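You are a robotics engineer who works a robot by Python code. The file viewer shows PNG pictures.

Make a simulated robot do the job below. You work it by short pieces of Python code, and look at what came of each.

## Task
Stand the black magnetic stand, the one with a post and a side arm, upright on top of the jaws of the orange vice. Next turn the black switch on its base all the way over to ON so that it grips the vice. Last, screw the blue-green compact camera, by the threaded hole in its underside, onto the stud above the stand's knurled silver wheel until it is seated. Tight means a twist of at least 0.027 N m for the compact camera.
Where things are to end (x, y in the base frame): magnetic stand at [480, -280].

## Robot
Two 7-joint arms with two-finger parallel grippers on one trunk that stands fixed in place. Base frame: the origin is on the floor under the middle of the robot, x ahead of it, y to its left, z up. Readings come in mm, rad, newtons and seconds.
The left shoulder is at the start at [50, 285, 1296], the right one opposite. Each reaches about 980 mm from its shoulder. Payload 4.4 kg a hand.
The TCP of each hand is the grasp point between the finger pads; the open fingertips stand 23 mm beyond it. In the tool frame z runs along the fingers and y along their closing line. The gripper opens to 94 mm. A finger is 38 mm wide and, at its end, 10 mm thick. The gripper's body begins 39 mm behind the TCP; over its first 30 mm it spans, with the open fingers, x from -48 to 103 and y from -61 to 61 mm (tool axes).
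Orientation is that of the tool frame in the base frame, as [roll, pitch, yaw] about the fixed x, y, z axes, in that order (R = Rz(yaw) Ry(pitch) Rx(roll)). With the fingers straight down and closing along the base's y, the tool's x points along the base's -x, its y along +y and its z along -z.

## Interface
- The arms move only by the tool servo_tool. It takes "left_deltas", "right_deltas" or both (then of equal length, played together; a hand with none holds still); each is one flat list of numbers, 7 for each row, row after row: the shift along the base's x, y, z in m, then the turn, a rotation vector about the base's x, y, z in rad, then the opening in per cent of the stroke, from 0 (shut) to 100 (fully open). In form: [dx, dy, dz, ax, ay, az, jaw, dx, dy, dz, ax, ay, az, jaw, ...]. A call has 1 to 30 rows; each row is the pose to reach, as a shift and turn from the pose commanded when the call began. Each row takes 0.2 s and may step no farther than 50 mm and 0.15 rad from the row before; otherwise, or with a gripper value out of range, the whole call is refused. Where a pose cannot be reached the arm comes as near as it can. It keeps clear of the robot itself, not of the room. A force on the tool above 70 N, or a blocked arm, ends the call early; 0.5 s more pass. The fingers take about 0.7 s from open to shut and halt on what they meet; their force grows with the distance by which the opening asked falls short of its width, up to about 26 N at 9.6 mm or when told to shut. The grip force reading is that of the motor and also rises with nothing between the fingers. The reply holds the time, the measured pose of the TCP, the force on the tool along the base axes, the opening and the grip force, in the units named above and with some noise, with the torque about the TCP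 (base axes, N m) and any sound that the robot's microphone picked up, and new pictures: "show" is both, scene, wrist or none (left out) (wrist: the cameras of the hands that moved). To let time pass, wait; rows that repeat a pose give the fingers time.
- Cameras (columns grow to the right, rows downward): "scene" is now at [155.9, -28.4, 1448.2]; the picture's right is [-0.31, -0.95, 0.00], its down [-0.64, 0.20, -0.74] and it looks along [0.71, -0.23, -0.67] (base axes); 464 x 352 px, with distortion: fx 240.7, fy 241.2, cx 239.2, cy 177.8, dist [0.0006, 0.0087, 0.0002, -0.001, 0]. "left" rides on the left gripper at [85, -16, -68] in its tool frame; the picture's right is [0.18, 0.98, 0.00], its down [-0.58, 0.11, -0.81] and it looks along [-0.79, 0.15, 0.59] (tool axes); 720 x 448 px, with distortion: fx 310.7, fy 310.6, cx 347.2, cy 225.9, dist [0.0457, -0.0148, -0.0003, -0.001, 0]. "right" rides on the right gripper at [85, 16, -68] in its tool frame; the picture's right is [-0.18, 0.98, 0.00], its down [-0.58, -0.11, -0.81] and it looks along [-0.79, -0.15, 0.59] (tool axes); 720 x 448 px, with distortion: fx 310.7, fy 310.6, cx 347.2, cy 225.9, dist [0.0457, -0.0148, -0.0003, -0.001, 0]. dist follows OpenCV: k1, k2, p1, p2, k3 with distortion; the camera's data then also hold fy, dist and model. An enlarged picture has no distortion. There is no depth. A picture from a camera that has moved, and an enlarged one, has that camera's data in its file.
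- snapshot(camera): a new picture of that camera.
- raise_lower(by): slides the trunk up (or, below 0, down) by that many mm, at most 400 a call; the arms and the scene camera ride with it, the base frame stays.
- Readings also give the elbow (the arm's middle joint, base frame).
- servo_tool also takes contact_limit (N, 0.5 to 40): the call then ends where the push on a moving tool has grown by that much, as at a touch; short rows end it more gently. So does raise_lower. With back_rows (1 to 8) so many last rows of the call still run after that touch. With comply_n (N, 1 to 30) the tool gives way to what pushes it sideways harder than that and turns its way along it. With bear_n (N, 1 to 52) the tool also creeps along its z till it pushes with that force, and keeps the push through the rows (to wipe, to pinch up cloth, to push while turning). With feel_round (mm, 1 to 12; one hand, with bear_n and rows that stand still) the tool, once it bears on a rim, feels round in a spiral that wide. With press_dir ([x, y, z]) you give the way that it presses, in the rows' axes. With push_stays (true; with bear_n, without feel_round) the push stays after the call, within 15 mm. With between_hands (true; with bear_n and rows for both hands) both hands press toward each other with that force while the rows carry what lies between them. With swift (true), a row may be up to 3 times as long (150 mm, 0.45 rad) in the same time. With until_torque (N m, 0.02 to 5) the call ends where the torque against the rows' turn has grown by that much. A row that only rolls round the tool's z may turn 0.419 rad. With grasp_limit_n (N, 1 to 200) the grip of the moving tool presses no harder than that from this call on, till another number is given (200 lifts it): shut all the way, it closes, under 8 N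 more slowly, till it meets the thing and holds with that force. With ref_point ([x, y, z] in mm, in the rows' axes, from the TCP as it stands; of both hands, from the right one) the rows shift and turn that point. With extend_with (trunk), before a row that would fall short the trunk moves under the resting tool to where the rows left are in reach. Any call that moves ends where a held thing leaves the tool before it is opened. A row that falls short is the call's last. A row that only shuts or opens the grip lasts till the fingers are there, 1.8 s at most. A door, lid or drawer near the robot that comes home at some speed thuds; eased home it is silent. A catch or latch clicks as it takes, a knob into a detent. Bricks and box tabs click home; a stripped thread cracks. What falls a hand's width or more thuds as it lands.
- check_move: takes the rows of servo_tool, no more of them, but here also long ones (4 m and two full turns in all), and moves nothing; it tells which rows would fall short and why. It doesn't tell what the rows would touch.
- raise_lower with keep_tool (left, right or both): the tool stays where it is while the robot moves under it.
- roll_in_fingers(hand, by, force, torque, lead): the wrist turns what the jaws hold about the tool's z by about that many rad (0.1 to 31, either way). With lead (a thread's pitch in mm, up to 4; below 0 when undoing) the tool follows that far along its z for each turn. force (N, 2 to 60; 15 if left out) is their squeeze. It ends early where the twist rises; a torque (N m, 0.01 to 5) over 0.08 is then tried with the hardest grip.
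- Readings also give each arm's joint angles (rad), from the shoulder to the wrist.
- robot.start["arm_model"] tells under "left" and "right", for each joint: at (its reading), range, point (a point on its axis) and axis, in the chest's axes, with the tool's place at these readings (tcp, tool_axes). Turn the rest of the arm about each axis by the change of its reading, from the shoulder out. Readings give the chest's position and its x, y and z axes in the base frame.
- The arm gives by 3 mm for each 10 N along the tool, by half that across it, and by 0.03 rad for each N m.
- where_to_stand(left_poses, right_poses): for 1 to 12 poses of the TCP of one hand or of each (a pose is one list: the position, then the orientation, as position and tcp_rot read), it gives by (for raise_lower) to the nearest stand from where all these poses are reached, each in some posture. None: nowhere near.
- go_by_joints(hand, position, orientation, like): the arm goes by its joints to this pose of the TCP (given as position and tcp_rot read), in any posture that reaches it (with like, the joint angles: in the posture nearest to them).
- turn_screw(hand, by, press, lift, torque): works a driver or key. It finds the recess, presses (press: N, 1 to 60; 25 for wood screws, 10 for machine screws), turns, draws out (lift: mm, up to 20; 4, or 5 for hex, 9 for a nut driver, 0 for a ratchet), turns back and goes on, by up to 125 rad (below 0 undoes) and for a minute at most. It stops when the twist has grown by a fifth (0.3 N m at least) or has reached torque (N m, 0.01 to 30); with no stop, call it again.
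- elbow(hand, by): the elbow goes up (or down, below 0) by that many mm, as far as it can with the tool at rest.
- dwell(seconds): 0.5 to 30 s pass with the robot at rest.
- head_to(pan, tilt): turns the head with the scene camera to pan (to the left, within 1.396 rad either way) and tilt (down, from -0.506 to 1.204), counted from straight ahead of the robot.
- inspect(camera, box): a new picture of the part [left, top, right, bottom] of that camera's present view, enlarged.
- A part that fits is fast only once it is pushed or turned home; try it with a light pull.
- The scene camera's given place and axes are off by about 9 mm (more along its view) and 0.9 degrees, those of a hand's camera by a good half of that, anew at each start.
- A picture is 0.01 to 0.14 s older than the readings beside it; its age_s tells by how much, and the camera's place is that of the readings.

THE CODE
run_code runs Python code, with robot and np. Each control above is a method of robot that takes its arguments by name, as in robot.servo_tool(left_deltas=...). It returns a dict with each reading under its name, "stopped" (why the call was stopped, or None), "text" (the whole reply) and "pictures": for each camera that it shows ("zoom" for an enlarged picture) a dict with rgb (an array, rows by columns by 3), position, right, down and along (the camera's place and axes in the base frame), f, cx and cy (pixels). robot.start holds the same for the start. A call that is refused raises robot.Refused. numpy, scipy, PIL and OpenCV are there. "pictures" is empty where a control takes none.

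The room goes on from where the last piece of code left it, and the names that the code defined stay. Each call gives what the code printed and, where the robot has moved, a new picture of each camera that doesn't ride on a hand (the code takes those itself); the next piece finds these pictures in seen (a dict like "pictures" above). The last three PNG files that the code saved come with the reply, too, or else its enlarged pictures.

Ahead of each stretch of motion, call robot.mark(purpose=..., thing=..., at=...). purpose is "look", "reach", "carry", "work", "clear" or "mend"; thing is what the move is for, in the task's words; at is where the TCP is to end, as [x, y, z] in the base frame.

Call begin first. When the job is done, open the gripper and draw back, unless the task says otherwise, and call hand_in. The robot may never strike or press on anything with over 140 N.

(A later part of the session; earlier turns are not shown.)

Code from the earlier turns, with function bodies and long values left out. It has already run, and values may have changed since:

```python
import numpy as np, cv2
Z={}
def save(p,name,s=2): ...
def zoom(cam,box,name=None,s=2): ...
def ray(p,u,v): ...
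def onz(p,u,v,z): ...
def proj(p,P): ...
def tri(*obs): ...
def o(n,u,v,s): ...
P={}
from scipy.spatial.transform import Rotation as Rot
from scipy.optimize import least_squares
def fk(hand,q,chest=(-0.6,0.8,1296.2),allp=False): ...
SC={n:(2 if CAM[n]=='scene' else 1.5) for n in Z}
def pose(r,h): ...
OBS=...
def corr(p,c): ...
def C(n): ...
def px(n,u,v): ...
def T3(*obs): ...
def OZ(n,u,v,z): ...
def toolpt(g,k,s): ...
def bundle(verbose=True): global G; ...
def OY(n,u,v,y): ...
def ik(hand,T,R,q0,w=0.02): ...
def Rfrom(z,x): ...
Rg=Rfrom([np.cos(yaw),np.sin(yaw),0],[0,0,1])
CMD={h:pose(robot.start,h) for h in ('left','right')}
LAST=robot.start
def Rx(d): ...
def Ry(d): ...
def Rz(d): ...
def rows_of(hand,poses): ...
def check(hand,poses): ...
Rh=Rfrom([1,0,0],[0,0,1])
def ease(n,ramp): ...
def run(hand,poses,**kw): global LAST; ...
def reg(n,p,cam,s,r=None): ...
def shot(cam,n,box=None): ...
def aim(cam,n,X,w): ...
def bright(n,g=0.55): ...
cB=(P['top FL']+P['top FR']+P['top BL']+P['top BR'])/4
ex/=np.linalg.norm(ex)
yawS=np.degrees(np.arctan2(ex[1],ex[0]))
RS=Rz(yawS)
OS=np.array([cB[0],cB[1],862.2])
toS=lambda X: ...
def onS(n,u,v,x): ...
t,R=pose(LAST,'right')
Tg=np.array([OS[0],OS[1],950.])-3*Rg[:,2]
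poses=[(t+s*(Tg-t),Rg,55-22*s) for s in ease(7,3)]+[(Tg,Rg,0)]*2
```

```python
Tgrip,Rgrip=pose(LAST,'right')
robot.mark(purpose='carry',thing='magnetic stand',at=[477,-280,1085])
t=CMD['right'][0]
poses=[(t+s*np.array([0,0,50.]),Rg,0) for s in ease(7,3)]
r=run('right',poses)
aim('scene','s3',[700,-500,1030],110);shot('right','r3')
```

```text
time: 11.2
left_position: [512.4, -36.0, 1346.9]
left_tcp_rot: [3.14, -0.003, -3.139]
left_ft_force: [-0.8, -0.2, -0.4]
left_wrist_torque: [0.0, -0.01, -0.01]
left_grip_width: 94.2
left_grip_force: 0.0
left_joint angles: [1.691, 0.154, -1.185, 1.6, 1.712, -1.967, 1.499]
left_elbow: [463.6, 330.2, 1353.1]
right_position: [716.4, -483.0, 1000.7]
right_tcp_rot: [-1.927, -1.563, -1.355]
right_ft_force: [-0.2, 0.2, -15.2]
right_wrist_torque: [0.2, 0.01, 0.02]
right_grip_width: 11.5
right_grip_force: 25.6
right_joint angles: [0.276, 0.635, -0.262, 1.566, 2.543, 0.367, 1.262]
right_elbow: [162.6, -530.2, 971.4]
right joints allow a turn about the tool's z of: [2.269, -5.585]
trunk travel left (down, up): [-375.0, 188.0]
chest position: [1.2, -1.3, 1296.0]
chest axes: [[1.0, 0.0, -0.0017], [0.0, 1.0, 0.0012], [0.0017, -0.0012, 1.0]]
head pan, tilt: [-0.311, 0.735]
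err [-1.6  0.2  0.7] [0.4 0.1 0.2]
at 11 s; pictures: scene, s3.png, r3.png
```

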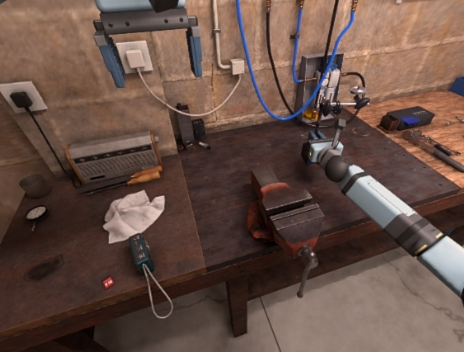

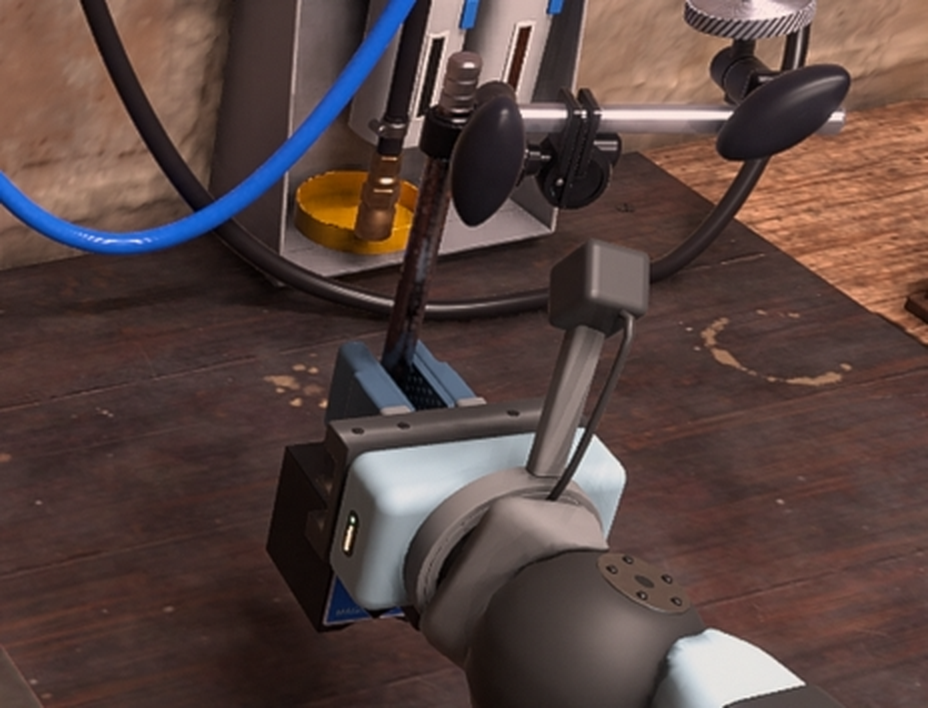

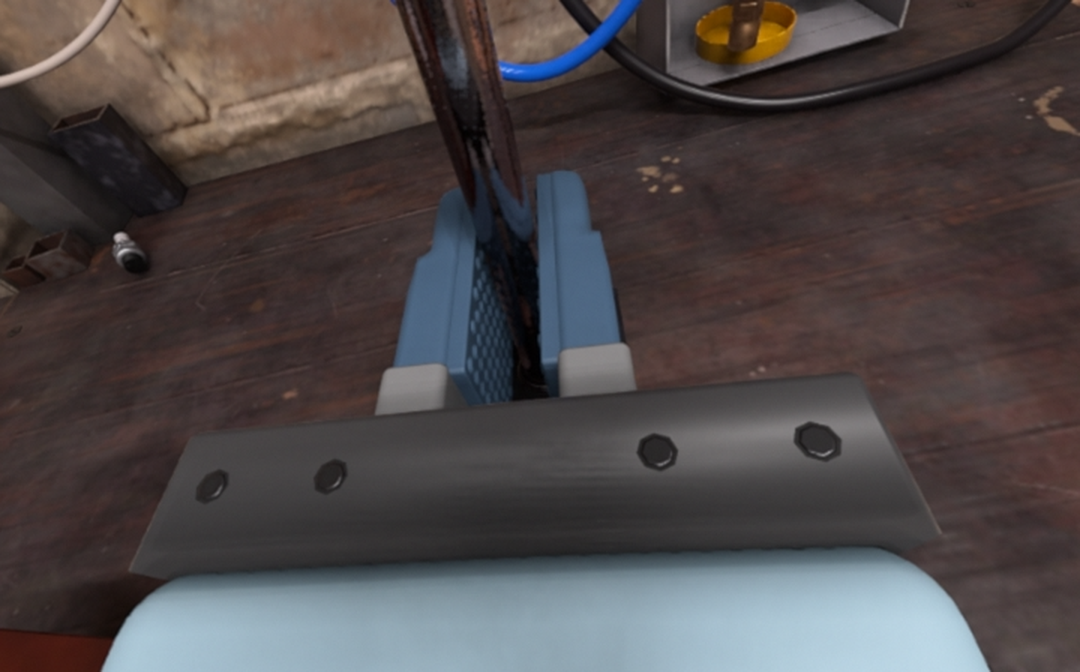

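```python
r=robot.raise_lower(by=110);LAST=r;print(r['text'])
CMD['right']=(pose(r,'right')[0],Rg);CMD['left']=pose(r,'left')
# stand pose in the tool
pS_t=Rgrip.T@(OS-Tgrip);RS_t=Rgrip.T@RS;print(pS_t)
Rpl=Rz(-yawS)@Rg
Tpl=np.array([480,-280,996.3])-Rpl@pS_t;print(Tpl)
t=CMD['right'][0];Tab=Tpl+[0,0,14]
poses=[]
for s in ease(16,5):
    T=t+s*(Tab-t);T[2]=t[2]+(Tab[2]-t[2])*s**6+8*np.sin(np.pi*s)
    poses.append((T,Rz(-yawS*s)@Rg,0))
print([p[0] for p in poses]);print(check('right',poses))
```

```text
time: 13.1
left_position: [513.8, -36.1, 1457.2]
left_tcp_rot: [-3.14, -0.004, -3.139]
left_ft_force: [0.4, -0.2, -0.1]
left_wrist_torque: [-0.02, 0.0, 0.01]
left_grip_width: 94.2
left_grip_force: 0.0
left_joint angles: [1.691, 0.154, -1.185, 1.6, 1.712, -1.967, 1.499]
left_elbow: [464.7, 330.4, 1464.3]
right_position: [716.5, -484.1, 1108.8]
right_tcp_rot: [-2.959, -1.565, -0.326]
right_ft_force: [0.8, 0.3, -14.7]
right_wrist_torque: [0.23, -0.02, 0.0]
right_grip_width: 11.5
right_grip_force: 25.9
right_joint angles: [0.276, 0.637, -0.264, 1.567, 2.548, 0.368, 1.251]
right_elbow: [160.7, -532.3, 1083.5]
trunk travel left (down, up): [-485.0, 78.0]
chest position: [2.9, -1.1, 1405.9]
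chest axes: [[1.0, -0.0001, -0.0023], [0.0001, 1.0, 0.0013], [0.0023, -0.0013, 1.0]]
head pan, tilt: [-0.311, 0.735]
[-88.7  -0.3   2.7]
[ 477.3 -280.3 1085. ]
[array([ 712.9, -481. , 1109.2]), array([ 705.6, -474.8, 1109.9]), array([ 694.8, -465.6, 1111.1]), array([ 680.3, -453.2, 1112.5]), array([ 662.1, -437.8, 1114. ]), array([ 640.4, -419.3, 1115.5]), array([ 618.6, -400.7, 1116.4]), array([ 596.9, -382.2, 1116.6]), array([ 575.2, -363.7, 1116.1]), array([ 553.4, -345.2, 1114.5]), array([ 531.7, -326.6, 1112. ]), array([ 513.6, -311.2, 1108.8]), array([ 499.1, -298.9, 1105.5]), array([ 488.2, -289.6, 1102.5]), array([ 480.9, -283.4, 1100.2]), array([ 477.3, -280.3, 1099. ])]
every row is in reach
at 13 s; pictures: scene
```

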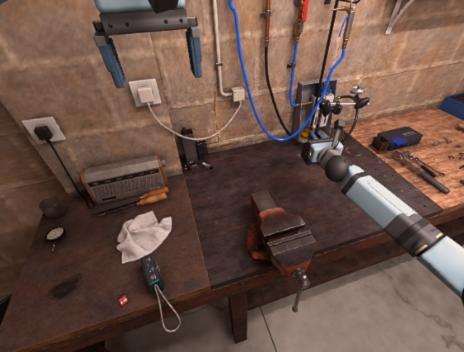

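```python
r=run('right',poses)
aim('scene','s4',[480,-280,1040],110);aim('scene','s4t',[480,-340,1200],130);shot('right','r4')
```

```text
time: 16.8
left_position: [512.1, -35.7, 1457.5]
left_tcp_rot: [-3.14, -0.002, -3.139]
left_ft_force: [0.4, -0.5, -0.2]
left_wrist_torque: [-0.05, 0.01, 0.0]
left_grip_width: 94.2
left_grip_force: 0.0
left_joint angles: [1.691, 0.154, -1.185, 1.6, 1.712, -1.967, 1.499]
left_elbow: [464.7, 330.4, 1464.3]
right_position: [476.3, -280.2, 1100.6]
right_tcp_rot: [-2.651, -1.57, -0.485]
right_ft_force: [-0.2, -0.6, -14.4]
right_wrist_torque: [0.2, 0.05, 0.02]
right_grip_width: 11.5
right_grip_force: 26.2
right_joint angles: [-0.26, 0.503, -0.328, 2.215, 2.251, 0.579, 1.208]
right_elbow: [-26.2, -482.4, 1041.2]
right joints allow a turn about the tool's z of: [2.618, -4.887]
trunk travel left (down, up): [-485.0, 78.0]
chest position: [0.8, -1.8, 1405.2]
chest axes: [[1.0, 0.0, -0.0011], [0.0, 1.0, 0.0007], [0.0011, -0.0007, 1.0]]
head pan, tilt: [-0.311, 0.735]
err [-1.   0.1  1.6] [0.  0.  0.1]
at 17 s; pictures: scene, s4.png, s4t.png, r4.png
```

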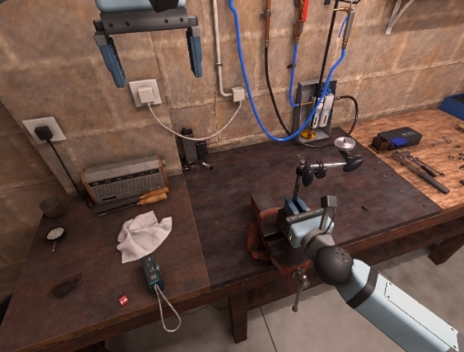

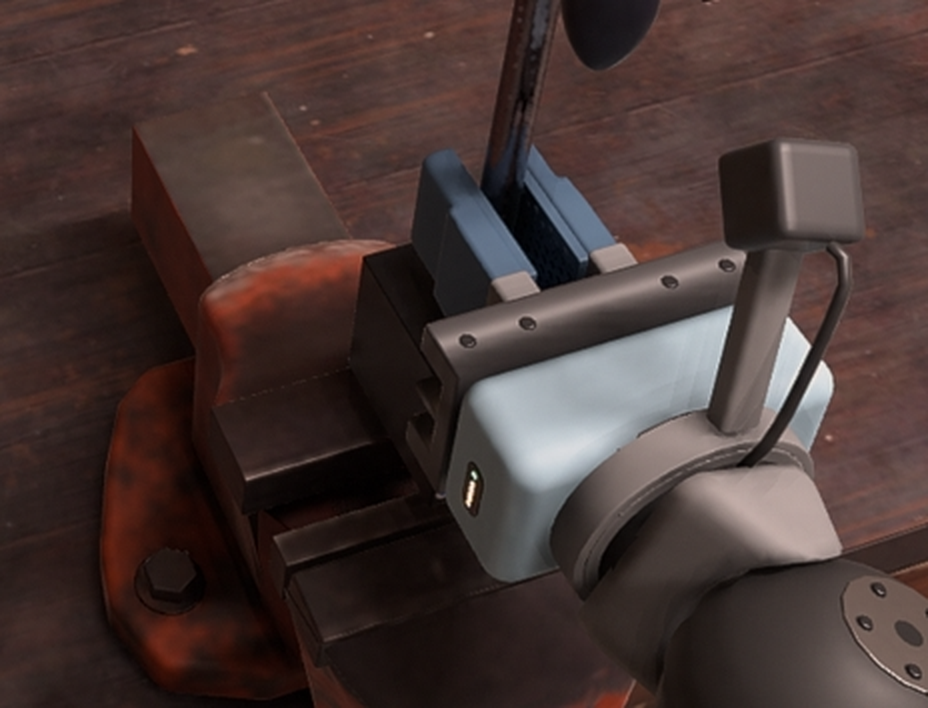

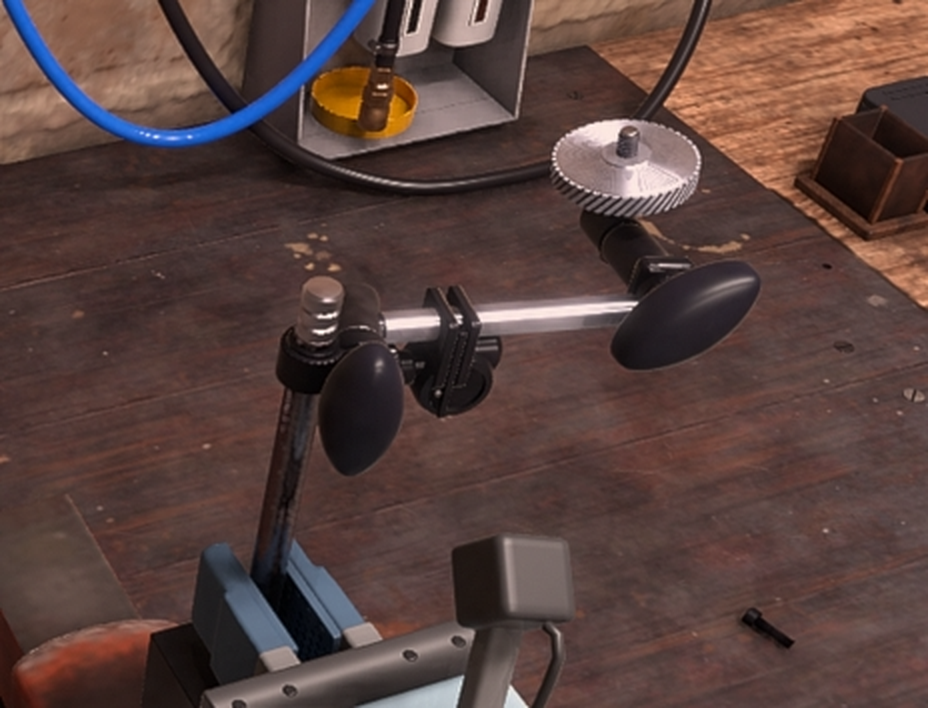

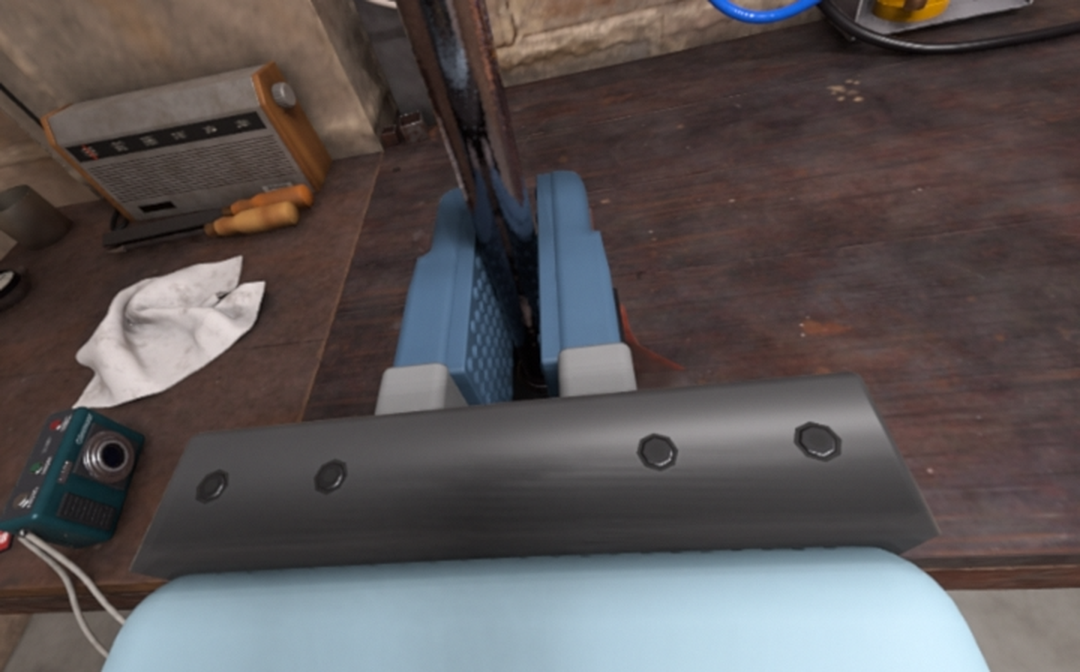

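```python
t,R=pose(LAST,'right');O2=t+R@pS_t;R2=R@RS_t;print(O2,Rot.from_matrix(R2).as_euler('xyz',degrees=True))
def up(n,X): return (proj(C(n),X)+.5)*SC[n]-.5
print(up('s4',O2+R2@[29.5,24.6,53.2]),(361,256),up('s4',O2+R2@[29.5,24.6,0]),(349,369))
print(up('s4t',O2+R2@toS(P['post top'])),(322,290),up('s4t',O2+R2@toS(P['stud top'])),(630,131))
print(up('s4',P['vice BL']),(213,407),up('s4',P['slide L']),(134,126))
shot('right','r4_cam',[0,255,170,385]);bright('r4_cam',.7)
```

```text
[ 478.9 -279.8 1011.9] [ 0.1  0.2 -0.1]
[366.1 260.9] (361, 256) [352.2 365.9] (349, 369)
[326.3 292.2] (322, 290) [632.1 134. ] (630, 131)
[211.7 408.4] (213, 407) [133.9 125.9] (134, 126)
at 17 s; pictures: r4_cam.png
```

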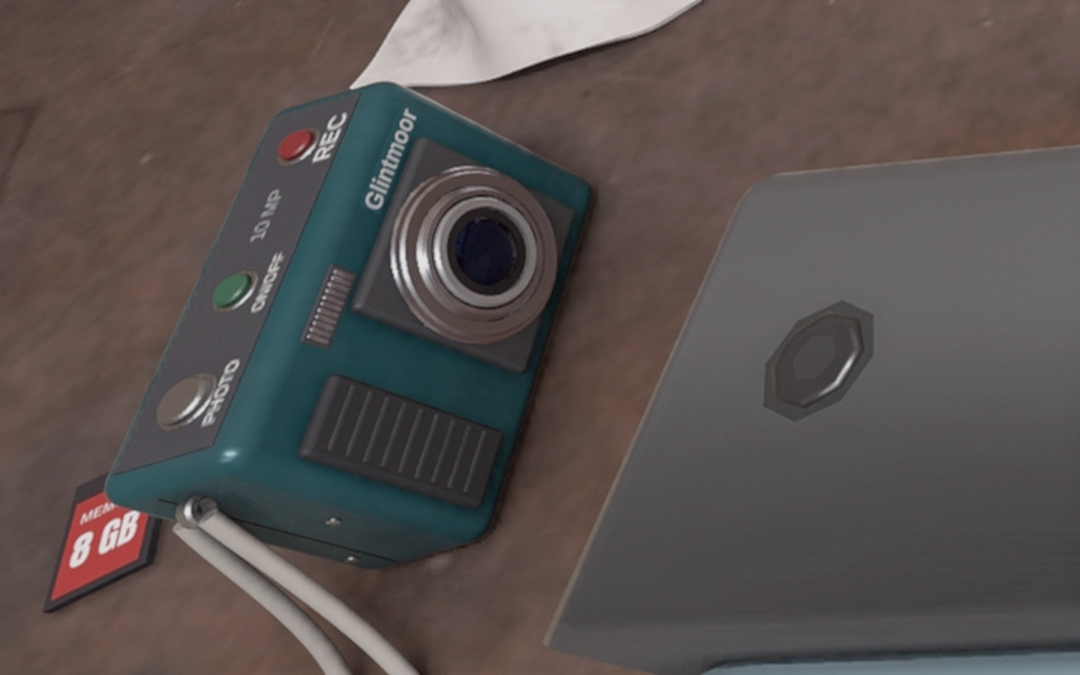

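```python
t,R=pose(LAST,'right');CMD['right']=(t,Rpl)
robot.mark(purpose='carry',thing='magnetic stand',at=[477,-280,1085])
d=[4,8,11,13,14.5,15.5,16.5,17.5,18.5,19.5,20.5,21.5]
poses=[(t+[0.5*min(1,k/8),-0.5*min(1,k/8),-k],Rpl,0) for k in d]
r=run('right',poses,contact_limit=11)
aim('scene','s5',[480,-280,1040],110)
```

```text
time: 19.4
left_position: [511.9, -35.5, 1457.6]
left_tcp_rot: [-3.14, -0.002, -3.139]
left_ft_force: [-0.3, -0.2, 0.7]
left_wrist_torque: [-0.03, -0.03, -0.03]
left_grip_width: 94.2
left_grip_force: 0.0
left_joint angles: [1.691, 0.154, -1.185, 1.599, 1.712, -1.967, 1.499]
left_elbow: [464.7, 330.4, 1464.3]
right_position: [477.4, -279.9, 1085.6]
right_tcp_rot: [0.734, -1.569, 2.413]
right_ft_force: [1.2, -0.1, -12.1]
right_wrist_torque: [0.18, -0.06, 0.01]
right_grip_width: 11.5
right_grip_force: 26.3
right_joint angles: [-0.276, 0.475, -0.318, 2.18, 2.196, 0.538, 1.243]
right_elbow: [-36.7, -469.6, 1037.8]
right joints allow a turn about the tool's z of: [2.618, -4.887]
trunk travel left (down, up): [-485.0, 78.0]
chest position: [0.6, -1.7, 1405.1]
chest axes: [[1.0, 0.0, -0.0009], [0.0, 1.0, 0.0005], [0.0009, -0.0005, 1.0]]
head pan, tilt: [-0.311, 0.735]
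stopped in row 11 (right hand): the force on the tool changed by as much as was asked; the commanded pose now lies on the row's line, as far along as the tool got
err [0.6 0.8 6.5] [-0.1 -0.1  0.1]
at 19 s; pictures: scene, s5.png
```

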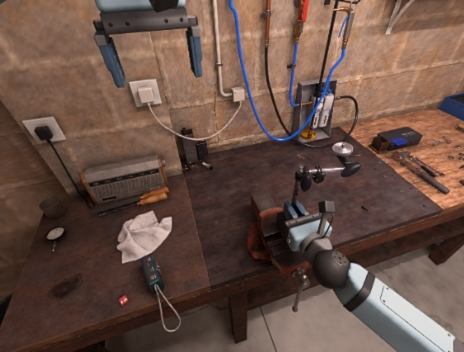

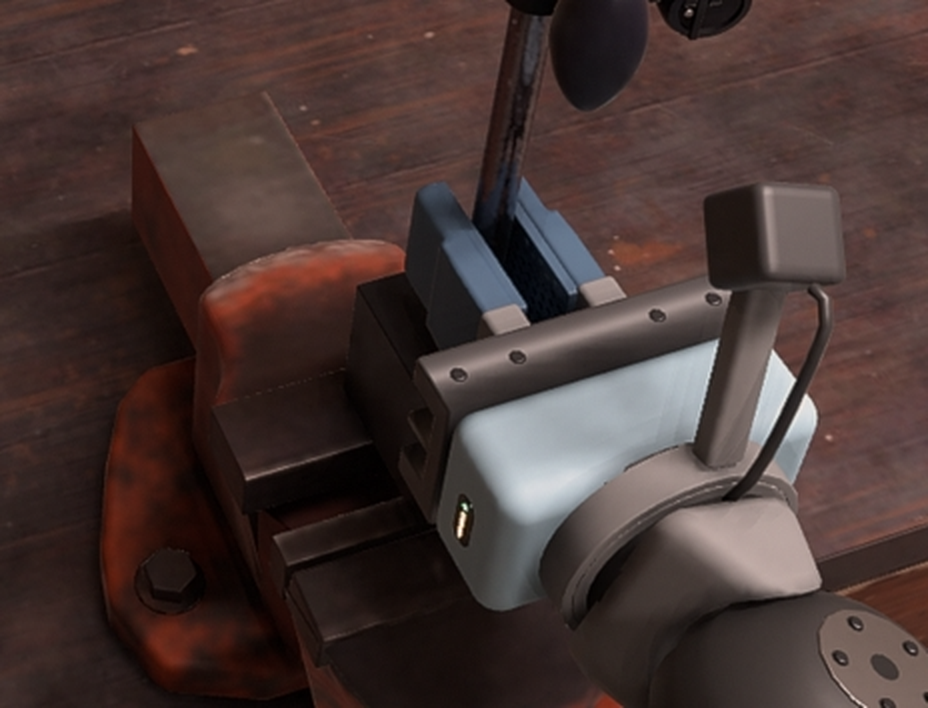

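```python
from scipy.interpolate import CubicSpline
def path(way,n,ramp=3,wts=None):
    # way: list of (T,R,jaw); smooth curve through them
    Ts=np.array([w[0] for w in way],float);js=np.array([w[2] for w in way],float)
    R0_=way[0][1];vs=[np.zeros(3)]
    for w in way[1:]:
        v=Rot.from_matrix(w[1]@R0_.T).as_rotvec();m=np.linalg.norm(v)
        if m>1e-6: v=min([v*(1+2*np.pi*k/m) for k in(-1,0,1)],key=lambda a:np.linalg.norm(a-vs[-1]))
        vs.append(v)
    vs=np.array(vs)
    d=np.hypot(np.linalg.norm(np.diff(Ts,axis=0),axis=1),np.linalg.norm(np.diff(vs,axis=0),axis=1)*250) if wts is None else np.array(wts,float)
    u=np.concatenate([[0],np.cumsum(d)])/d.sum()
    from scipy.interpolate import PchipInterpolator as PI
    fT,fv,fj=PI(u,Ts),PI(u,vs),PI(u,js)
    return [(fT(min(s,1)),Rot.from_rotvec(fv(min(s,1))).as_matrix()@R0_,float(np.clip(fj(min(s,1)),0,100))) for s in ease(n,ramp)]
def steps(hand,poses):
    T,R=CMD[hand];m=[0,0]
    for p in poses:
        m=[max(m[0],np.linalg.norm(p[0]-T)),max(m[1],np.linalg.norm(Rot.from_matrix(p[1]@R.T).as_rotvec()))];T,R=p[0],p[1]
    return round(m[0],1),round(m[1],3)
t,R=pose(LAST,'right');O2=t+R@pS_t;R2=R@RS_t;print(O2,Rot.from_matrix(R2).as_euler('xyz',degrees=True))
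CMD['right']=(t,Rpl)
t1=t+[0,0,-2]
robot.mark(purpose='clear',thing='magnetic stand',at=[440,-280,1083])
r=run('right',[(t1,Rpl,0),(t1,Rpl,0),(t1,Rpl,35)])
Rsw=lambda a:Rx(a)@Rh
robot.mark(purpose='reach',thing='black switch on the stand',at=[422,-280,1024])
way=[(t1,Rpl,35),([442,-280,1083],Rpl,42),([406,-280,1066],Rsw(20),45),([388,-282,1034],Rsw(52),45)]
poses=path(way,12,3);print(steps('right',poses),check('right',poses))
for p in poses: print(p[0])
```

```text
[ 480.2 -279.7  996.9] [ 0.   0.1 -0.1]
time: 21.0
left_position: [510.4, -35.2, 1459.1]
left_tcp_rot: [-3.141, -0.002, -3.139]
left_ft_force: [-1.2, -0.4, 0.5]
left_mean force: [0.1, 0.07, -0.08]
left_wrist_torque: [-0.02, 0.01, -0.01]
left_grip_width: 94.2
left_grip_force: 0.0
left_joint angles: [1.691, 0.154, -1.185, 1.6, 1.712, -1.967, 1.499]
left_elbow: [464.7, 330.4, 1464.3]
right_position: [478.3, -280.8, 1084.5]
right_tcp_rot: [0.902, -1.568, 2.245]
right_ft_force: [-0.2, -0.2, 0.2]
right_mean force: [0.16, 0.1, -1.06]
right_wrist_torque: [0.0, 0.02, 0.0]
right_grip_width: 32.9
right_grip_force: 0.1
right_joint angles: [-0.276, 0.471, -0.312, 2.169, 2.189, 0.529, 1.253]
right_elbow: [-36.1, -468.9, 1037.1]
right joints allow a turn about the tool's z of: [2.618, -4.887]
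trunk travel left (down, up): [-485.0, 78.0]
chest position: [0.7, 0.3, 1405.1]
chest axes: [[1.0, 0.0, 0.0], [0.0, 1.0, 0.0], [0.0, 0.0, 1.0]]
head pan, tilt: [-0.311, 0.735]
err [ 0.9 -0.9  0.9] [-0.1 -0.1  0.1]
(np.float64(16.6), np.float64(0.143)) every row is in reach
[ 468.4 -279.9 1083.6]
[ 451.8 -280.  1083.3]
[ 436.1 -280.  1082.4]
[ 421.9 -280.  1077.9]
[ 411.6 -280.  1071.2]
[ 404.7 -280.  1064.7]
[ 399.1 -280.2 1058.5]
[ 394.1 -280.5 1051.9]
[ 390.4 -281.  1045. ]
[ 388.6 -281.5 1039.6]
[ 388.1 -281.8 1035.9]
[ 388. -282. 1034.]
at 21 s; pictures: scene
```

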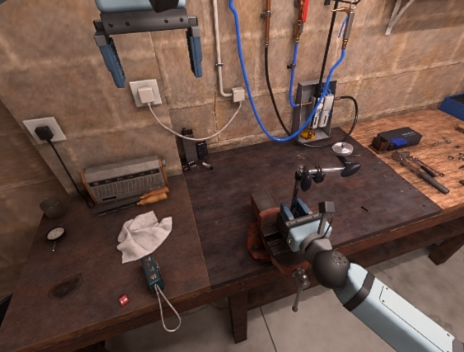

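```python
r=run('right',poses)
shot('right','r6');aim('right','r6_sw',[445,-280,1024],240);bright('r6_sw',.65);aim('scene','s6',[460,-280,1020],90)
```

```text
time: 23.9
left_position: [510.4, -35.5, 1459.3]
left_tcp_rot: [-3.141, -0.002, -3.139]
left_ft_force: [0.3, 1.0, 0.7]
left_wrist_torque: [0.02, -0.04, -0.03]
left_grip_width: 94.2
left_grip_force: 0.1
left_joint angles: [1.691, 0.154, -1.185, 1.6, 1.712, -1.967, 1.499]
left_elbow: [464.7, 330.4, 1464.3]
right_position: [389.1, -284.6, 1032.9]
right_tcp_rot: [-1.571, -0.66, -1.57]
right_ft_force: [0.1, -0.5, 1.0]
right_wrist_torque: [0.0, -0.02, -0.01]
right_grip_width: 41.6
right_grip_force: 0.0
right_joint angles: [-0.607, 0.014, -0.01, 2.187, 2.084, 0.016, 1.972]
right_elbow: [-173.5, -291.4, 1046.7]
right joints allow a turn about the tool's z of: [1.745, -5.585]
trunk travel left (down, up): [-485.0, 78.0]
chest position: [0.7, -0.0, 1405.1]
chest axes: [[1.0, 0.0, 0.0], [0.0, 1.0, 0.0002], [0.0, -0.0002, 1.0]]
head pan, tilt: [-0.311, 0.735]
err [ 1.1 -2.6 -1.1] [0.2 0.  0. ]
at 24 s; pictures: scene, r6.png, r6_sw.png, s6.png
```

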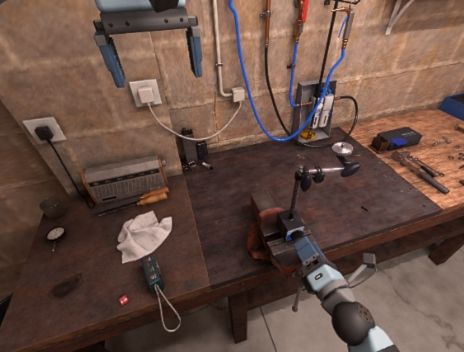

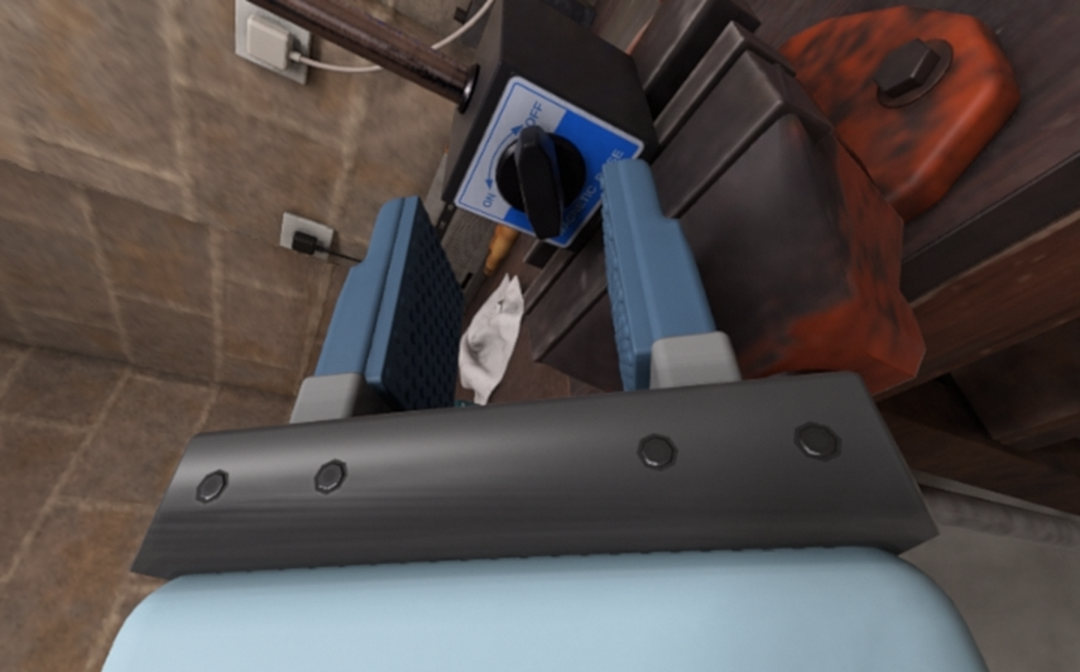

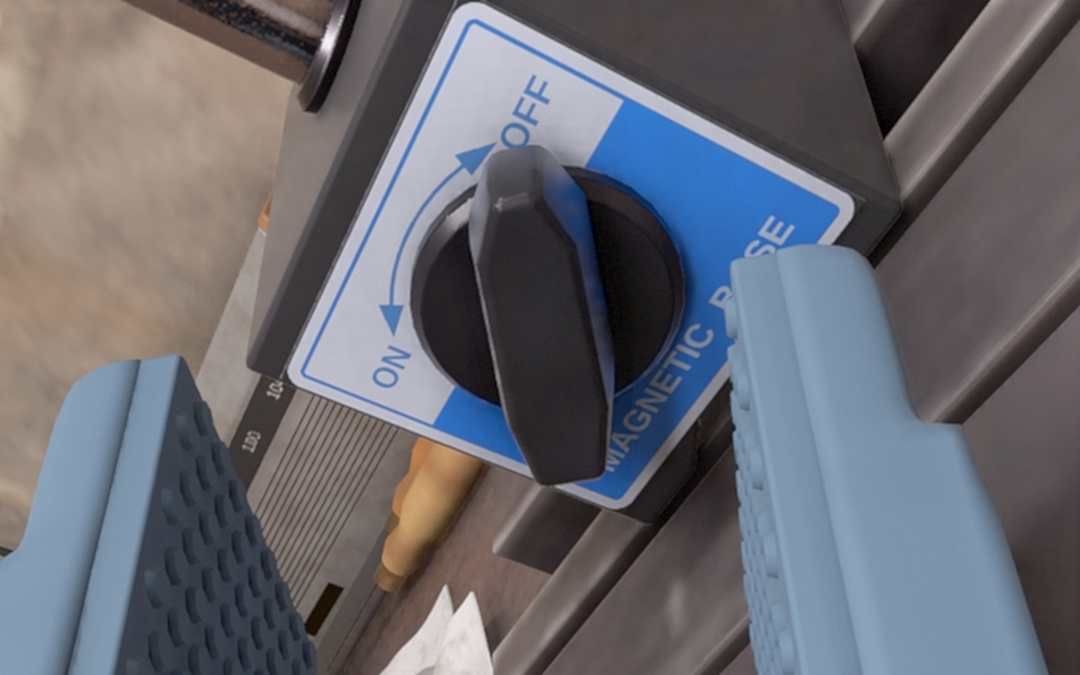

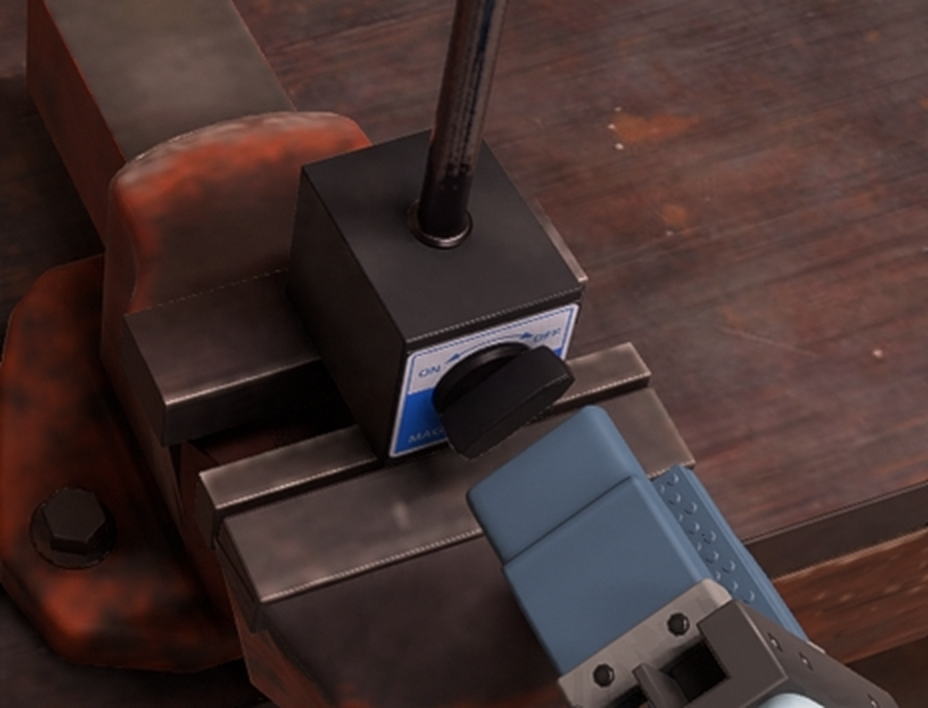

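```python
LM=dict(blueL=[-29.6,22.3,30],blueR=[-29.6,-21.9,29.8],ON=[-29.6,17,37.8],OFF=[-29.6,-16.5,37.6],arrL=[-29.6,12.9,39.1],arrR=[-29.6,-12.5,39.1],
 tFL=[-29.6,24.6,53.2],tFR=[-29.6,-24.6,53.2],tBL=[29.5,24.6,53.2],bFL=[-29.8,24.6,0],bFR=[-29.8,-24.6,0],bBL=[29.5,24.6,0])
def fitstand(obs,x0=(480,-280,996.5,0),sig=None):
    def f(x):
        r=[]
        for n,k,u,v in obs:
            X=x[:3]+Rz(x[3])@np.array(LM[k]);c=C(n);r+=list((proj(c,X)-px(n,u,v))*np.linalg.norm(X-c['position'])/c['f'])
        return np.array(r+[(x[2]-996.5)/2,x[3]/2,(x[0]-x0[0])/4])
    s=least_squares(f,np.array(x0,float));print(s.x,np.abs(s.fun).max().round(2));return s.x
ob6=[('r6_sw','blueL',433,426),('r6_sw','blueR',625,99),('r6_sw','ON',391,368),('r6_sw','OFF',527,110),('r6_sw','arrL',393,336),('r6_sw','arrR',495,144),('r6_sw','tFL',249,366),('r6_sw','bFR',902,206),('r6_sw','bFL',648,523)]
os6=[('s6','tFL',405,343),('s6','tFR',584,289),('s6','tBL',301,167),('s6','bFL',385,466),('s6','ON',429,371),('s6','OFF',547,334)]
a=fitstand(ob6);b=fitstand(os6);c=fitstand(ob6+os6)
def onX(n,u,v,x):
    o_,d=ray(C(n),*px(n,u,v));return o_+d*(x-o_[0])/d[0]
xf=a[0]-29.6
hub=np.array([onX('r6_sw',u,v,xf-0.8) for u,v in [(411,285),(425,228),(468,188),(570,166),(620,180),(665,220),(686,280),(672,345),(630,388),(490,403),(447,373),(420,330)]])
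s=least_squares(lambda c:np.hypot(hub[:,1]-c[0],hub[:,2]-c[1])-c[2],[-280,1024,15]);print('hub',s.x,s.fun)
bar=np.array([onX('r6_sw',u,v,a[0]-45) for u,v in [(478,268),(503,410),(577,250),(607,405),(541,484),(603,476)]]);print(bar)
for i,j in((0,1),(2,3)): d=bar[i]-bar[j];print(np.degrees(np.arctan2(-d[1],d[2])))
print('bar centre',bar[:4].mean(0))
```

```text
[ 479.3 -282.8  997.7   -0.4] 0.89
[ 481.5 -279.8  996.9    0.6] 0.51
[ 482.1 -280.3  996.6    0.8] 1.76
hub [-282.1 1024.3   15. ] [-0.2  0.4  0.3  0.1  0.1 -0.3 -0.3  0.1  0.3  0.3 -0.2 -0.5]
[[ 434.3 -290.8 1036.9]
 [ 434.3 -277.1 1027.3]
 [ 434.3 -296.6 1029.5]
 [ 434.3 -282.4 1018. ]
 [ 434.3 -270.  1019.1]
 [ 434.3 -274.  1013.6]]
55.01875365442896
50.908488029656766
bar centre [ 434.3 -286.7 1028. ]
at 24 s; pictures: none, as the robot has not moved
```

```python
t,R=pose(LAST,'right');CMD['right']=(t,Rsw(52))
AX=np.array([421.3,-282.3,1024.6])
T1=AX+1.5*Rsw(53)[:,0]
way=[(t,Rsw(52),45),(np.array([403,T1[1],T1[2]+0.7]),Rsw(53),24),(T1,Rsw(53),22)]
poses=path(way,7,2)
r=run('right',poses,contact_limit=6)
aim('right','r7_sw',[440,-282,1024],200);bright('r7_sw',.65);aim('scene','s7',[450,-280,1020],80)
```

```text
time: 25.9
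left_position: [510.4, -35.1, 1459.4]
left_tcp_rot: [-3.141, -0.002, -3.139]
left_ft_force: [0.2, -1.0, 0.2]
left_wrist_torque: [-0.01, -0.04, 0.02]
left_grip_width: 94.2
left_grip_force: 0.1
left_joint angles: [1.691, 0.154, -1.185, 1.6, 1.712, -1.967, 1.499]
left_elbow: [464.7, 330.4, 1464.3]
right_position: [418.6, -281.4, 1025.0]
right_tcp_rot: [-1.563, -0.644, -1.572]
right_ft_force: [0.4, 0.1, -0.7]
right_wrist_torque: [-0.01, -0.01, -0.05]
right_grip_width: 20.6
right_grip_force: 0.0
right_joint angles: [-0.524, 0.033, -0.03, 2.124, 2.098, 0.047, 1.984]
right_elbow: [-141.8, -299.0, 1031.5]
right joints allow a turn about the tool's z of: [1.745, -5.76]
trunk travel left (down, up): [-485.0, 78.0]
chest position: [0.7, 0.4, 1405.1]
chest axes: [[1.0, 0.0, 0.0], [0.0, 1.0, -0.0001], [0.0, 0.0001, 1.0]]
head pan, tilt: [-0.311, 0.735]
err [-2.7  2.1 -0.5] [ 0.1 -0.4  0.2]
at 26 s; pictures: scene, r7_sw.png, s7.png
```

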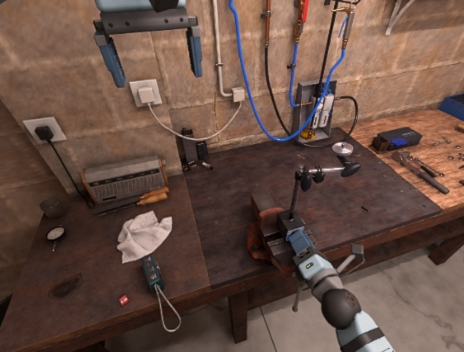

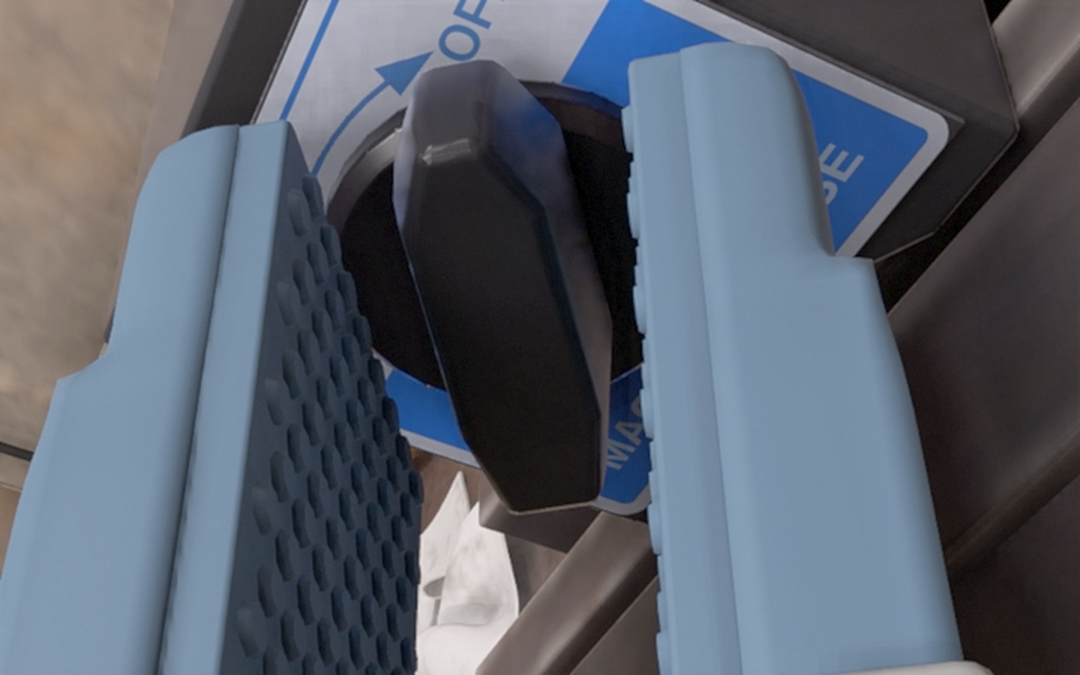

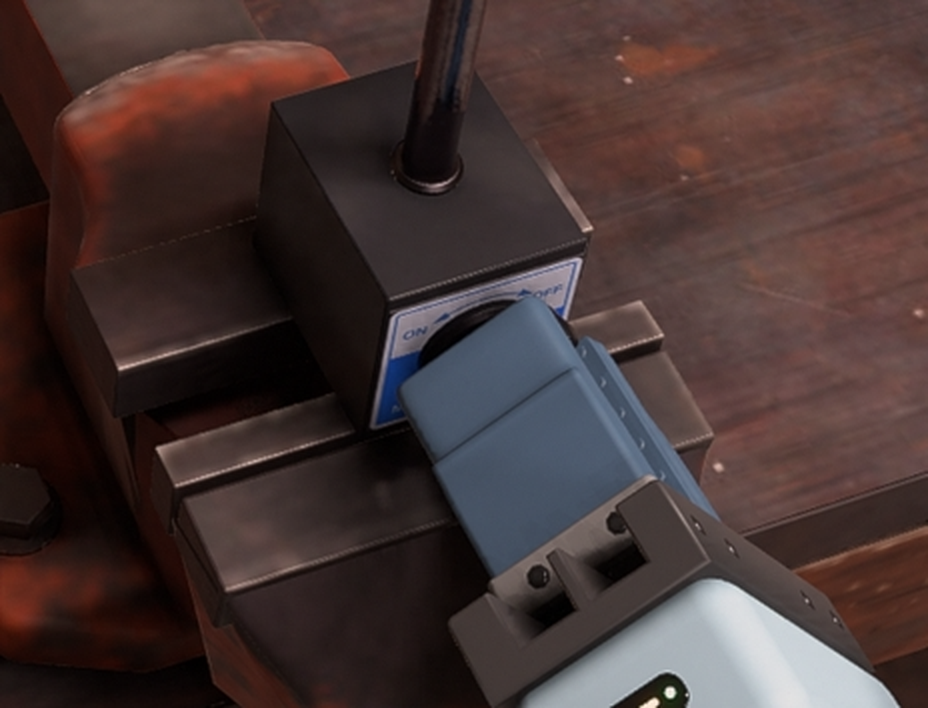

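```python
t,R=pose(LAST,'right')
a7=fitstand([('r7_sw','arrR',433,51),('r7_sw','bFR',1019,130),('r7_sw','tFL',104,345)],x0=(479.3,-282.8,997,0))
X,e=T3(('r6_sw',495,144),('r7_sw',433,51));print('arrR',X,e)
X,e=T3(('r6_sw',902,206),('r7_sw',1019,130));print('bFR',X,e)
X,e=T3(('r6_sw',541,484),('r7_sw',512,513));print('tail',X,e,R.T@(X-t))
X,e=T3(('r6_sw',603,476),('r7_sw',598,501));print('tail2',X,e,R.T@(X-t))
bar=np.array([onX('r7_sw',u,v,434.5) for u,v in [(409,262),(447,395),(545,215),(598,408),(512,513),(598,501)]]);print([R.T@(b-t) for b in bar])
for uv in [(288,120),(424,490),(630,62),(650,500)]:
    o_,d=ray(C('r7_sw'),*px('r7_sw',*uv));o_=R.T@(o_-t);d=R.T@d;print('tip',o_+d*(23-o_[2])/d[2])
# scene: fingertip corners against the stand
b7=fitstand([('s7','tFL',388,300),('s7','tFR',590,236),('s7','tBL',272,102),('s7','bFL',367,438),('s7','ON',415,334)])
for x in (19,-19):
    for y in (-10.3,-20.3): print(x,y,up('s7',t+R@[x,y,23]))
```

```text
[ 480.  -281.6  998.3   -0.2] 0.89
arrR [ 443.4 -297.9 1039.2] [0.6, 0.6]
bFR [ 450.2 -306.6  997.3] [0.8, 0.8]
tail [ 432.7 -271.2 1020.5] [0.6, 0.6] [-10.9  -2.4  14.1]
tail2 [ 433.6 -274.4 1014.7] [0.7, 0.7] [-11.8   4.1  14.9]
[array([13.1, -5.2, 15.9]), array([ 0.8, -5.4, 15.9]), array([15.1,  4.2, 15.9]), array([-2.5,  4.9, 15.9]), array([-12.5,  -3.3,  15.9]), array([-12.3,   3.4,  15.9])]
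tip [ 20.3 -11.7  23. ]
tip [-16.1 -11.4  23. ]
tip [20.2 10.7 23. ]
tip [-21.    6.7  23. ]
[ 481.8 -280.2  997.     0.8] 0.68
19 -10.3 [551.  308.9]
19 -20.3 [532.1 294.7]
-19 -10.3 [413.8 406.9]
-19 -20.3 [393.7 394. ]
at 26 s; pictures: none, as the robot has not moved
```

```python
t,R=pose(LAST,'right');CMD['right']=(t,Rsw(53))
T1=t+[2.3,0,0]
robot.mark(purpose='work',thing='black switch on the stand',at=[float(x) for x in T1])
r=run('right',[(T1,Rsw(53),15),(T1,Rsw(53),0),(T1,Rsw(53),0)])
poses=[(T1,Rsw(53-96*s),0) for s in ease(19,3)];print(steps('right',poses))
r=run('right',poses,until_torque=0.5)
aim('right','r8_sw',[440,-282,1024],260);bright('r8_sw',.65);aim('scene','s8',[450,-280,1020],80)
```

```text
time: 26.7
left_position: [510.0, -35.4, 1459.5]
left_tcp_rot: [-3.141, -0.002, -3.139]
left_ft_force: [0.0, 0.4, -1.0]
left_mean force: [0.35, -0.29, -0.01]
left_wrist_torque: [0.01, -0.02, 0.0]
left_grip_width: 94.2
left_grip_force: 0.0
left_joint angles: [1.691, 0.154, -1.185, 1.6, 1.712, -1.967, 1.499]
left_elbow: [464.7, 330.4, 1464.3]
right_position: [420.7, -281.3, 1024.9]
right_tcp_rot: [-1.563, -0.644, -1.572]
right_ft_force: [-2.8, -1.0, 0.7]
right_mean force: [-2.99, -1.04, 1.02]
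right_wrist_torque: [-0.08, 0.0, 0.0]
right_grip_width: 12.1
right_grip_force: 25.9
right_joint angles: [-0.518, 0.037, -0.033, 2.122, 2.098, 0.054, 1.984]
right_elbow: [-142.1, -298.1, 1031.0]
right joints allow a turn about the tool's z of: [1.745, -5.76]
trunk travel left (down, up): [-485.0, 78.0]
chest position: [0.3, 0.1, 1405.1]
chest axes: [[1.0, 0.0, 0.0003], [0.0, 1.0, 0.0002], [-0.0003, -0.0002, 1.0]]
head pan, tilt: [-0.311, 0.735]
err [-0.2  0.1 -0.1] [ 0.1 -0.4  0.2]
(0, np.float64(0.105))
time: 30.9
left_position: [509.5, -34.8, 1458.7]
left_tcp_rot: [-3.141, -0.002, -3.139]
left_ft_force: [-0.3, -0.1, 0.5]
left_wrist_torque: [0.03, 0.01, -0.04]
left_grip_width: 94.2
left_grip_force: 0.1
left_joint angles: [1.691, 0.154, -1.185, 1.6, 1.712, -1.967, 1.499]
left_elbow: [464.7, 330.4, 1464.3]
right_position: [420.2, -277.7, 1025.8]
right_tcp_rot: [1.572, -0.82, 1.577]
right_ft_force: [-2.0, 6.2, -1.1]
right_wrist_torque: [0.03, 0.0, 0.04]
right_grip_width: 12.0
right_grip_force: 26.2
right_joint angles: [-0.461, 0.398, -0.272, 2.124, 1.766, 0.421, 0.843]
right_elbow: [-106.6, -445.4, 1048.1]
right joints allow a turn about the tool's z of: [3.491, -4.014]
trunk travel left (down, up): [-485.0, 78.0]
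chest position: [-0.8, 0.5, 1404.8]
chest axes: [[1.0, 0.0, 0.0003], [0.0, 1.0, -0.0006], [-0.0003, 0.0006, 1.0]]
head pan, tilt: [-0.311, 0.735]
err [-0.7  3.7  0.8] [-0.   0.   0.4]
at 31 s; pictures: scene, r8_sw.png, s8.png
```

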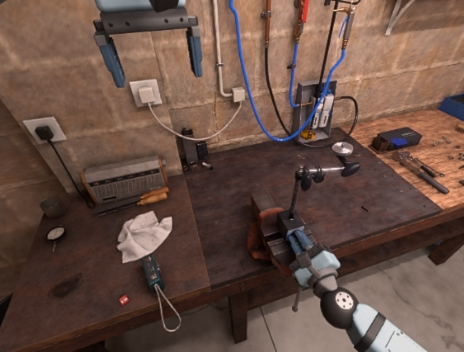

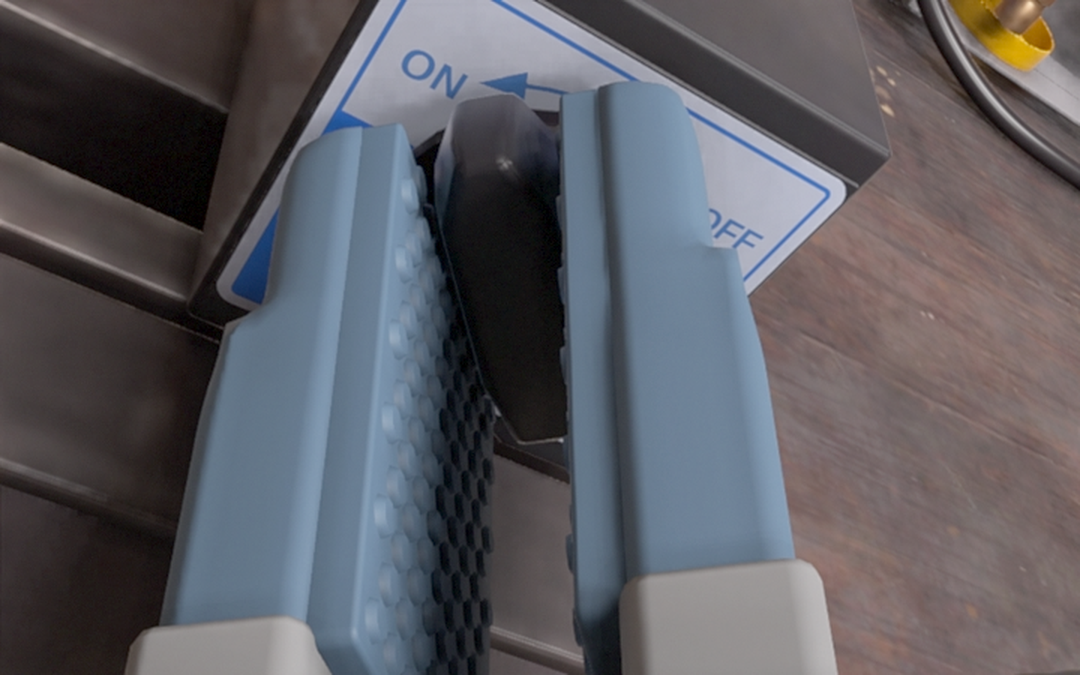

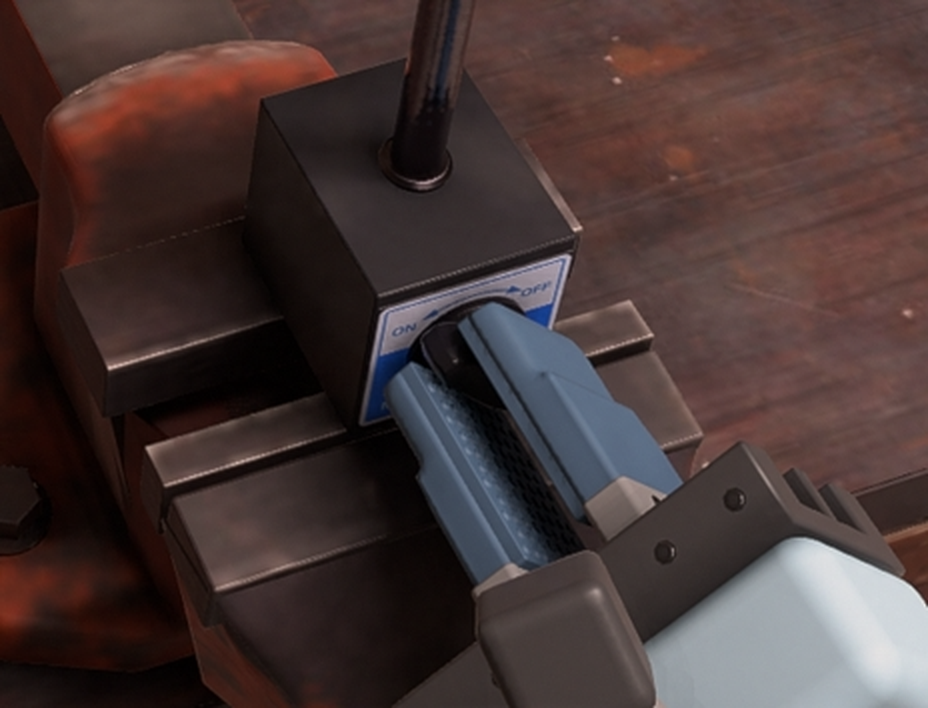

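```python
T1=CMD['right'][0]+[0,0.6,0]
poses=[(T1,Rsw(-43-2*k),0) for k in range(1,16)]
r=run('right',poses,until_torque=0.35)
print('roll',np.degrees(Rot.from_matrix(pose(r,'right')[1]@Rh.T).as_rotvec()))
aim('right','r9_sw',[440,-282,1024],260);bright('r9_sw',.65);aim('scene','s9',[450,-280,1020],80)
```

```text
time: 32.7
left_position: [510.3, -33.9, 1459.0]
left_tcp_rot: [-3.141, -0.002, -3.139]
left_ft_force: [-0.4, 0.2, 0.8]
left_wrist_torque: [-0.01, -0.03, -0.01]
left_grip_width: 94.2
left_grip_force: 0.1
left_joint angles: [1.691, 0.154, -1.185, 1.6, 1.712, -1.967, 1.499]
left_elbow: [464.7, 330.4, 1464.3]
right_position: [420.2, -277.2, 1025.7]
right_tcp_rot: [1.577, -0.632, 1.577]
right_ft_force: [-0.8, 0.9, -0.2]
right_wrist_torque: [0.17, 0.17, -0.01]
right_grip_width: 11.9
right_grip_force: 25.5
right_joint angles: [-0.452, 0.428, -0.297, 2.128, 1.78, 0.452, 0.658]
right_elbow: [-100.5, -452.7, 1049.7]
right joints allow a turn about the tool's z of: [3.665, -3.84]
trunk travel left (down, up): [-485.0, 78.0]
chest position: [-0.5, 0.0, 1404.8]
chest axes: [[1.0, 0.0, 0.0], [0.0, 1.0, -0.0001], [0.0, 0.0001, 1.0]]
head pan, tilt: [-0.311, 0.735]
heard: click
stopped in row 8 (right hand): the torque grew by the amount asked; the commanded pose is now the measured one
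err [-0.7  3.6  0.7] [19.2  0.4  0.5]
roll [-53.8   0.    0.7]
at 33 s; pictures: scene, r9_sw.png, s9.png
```

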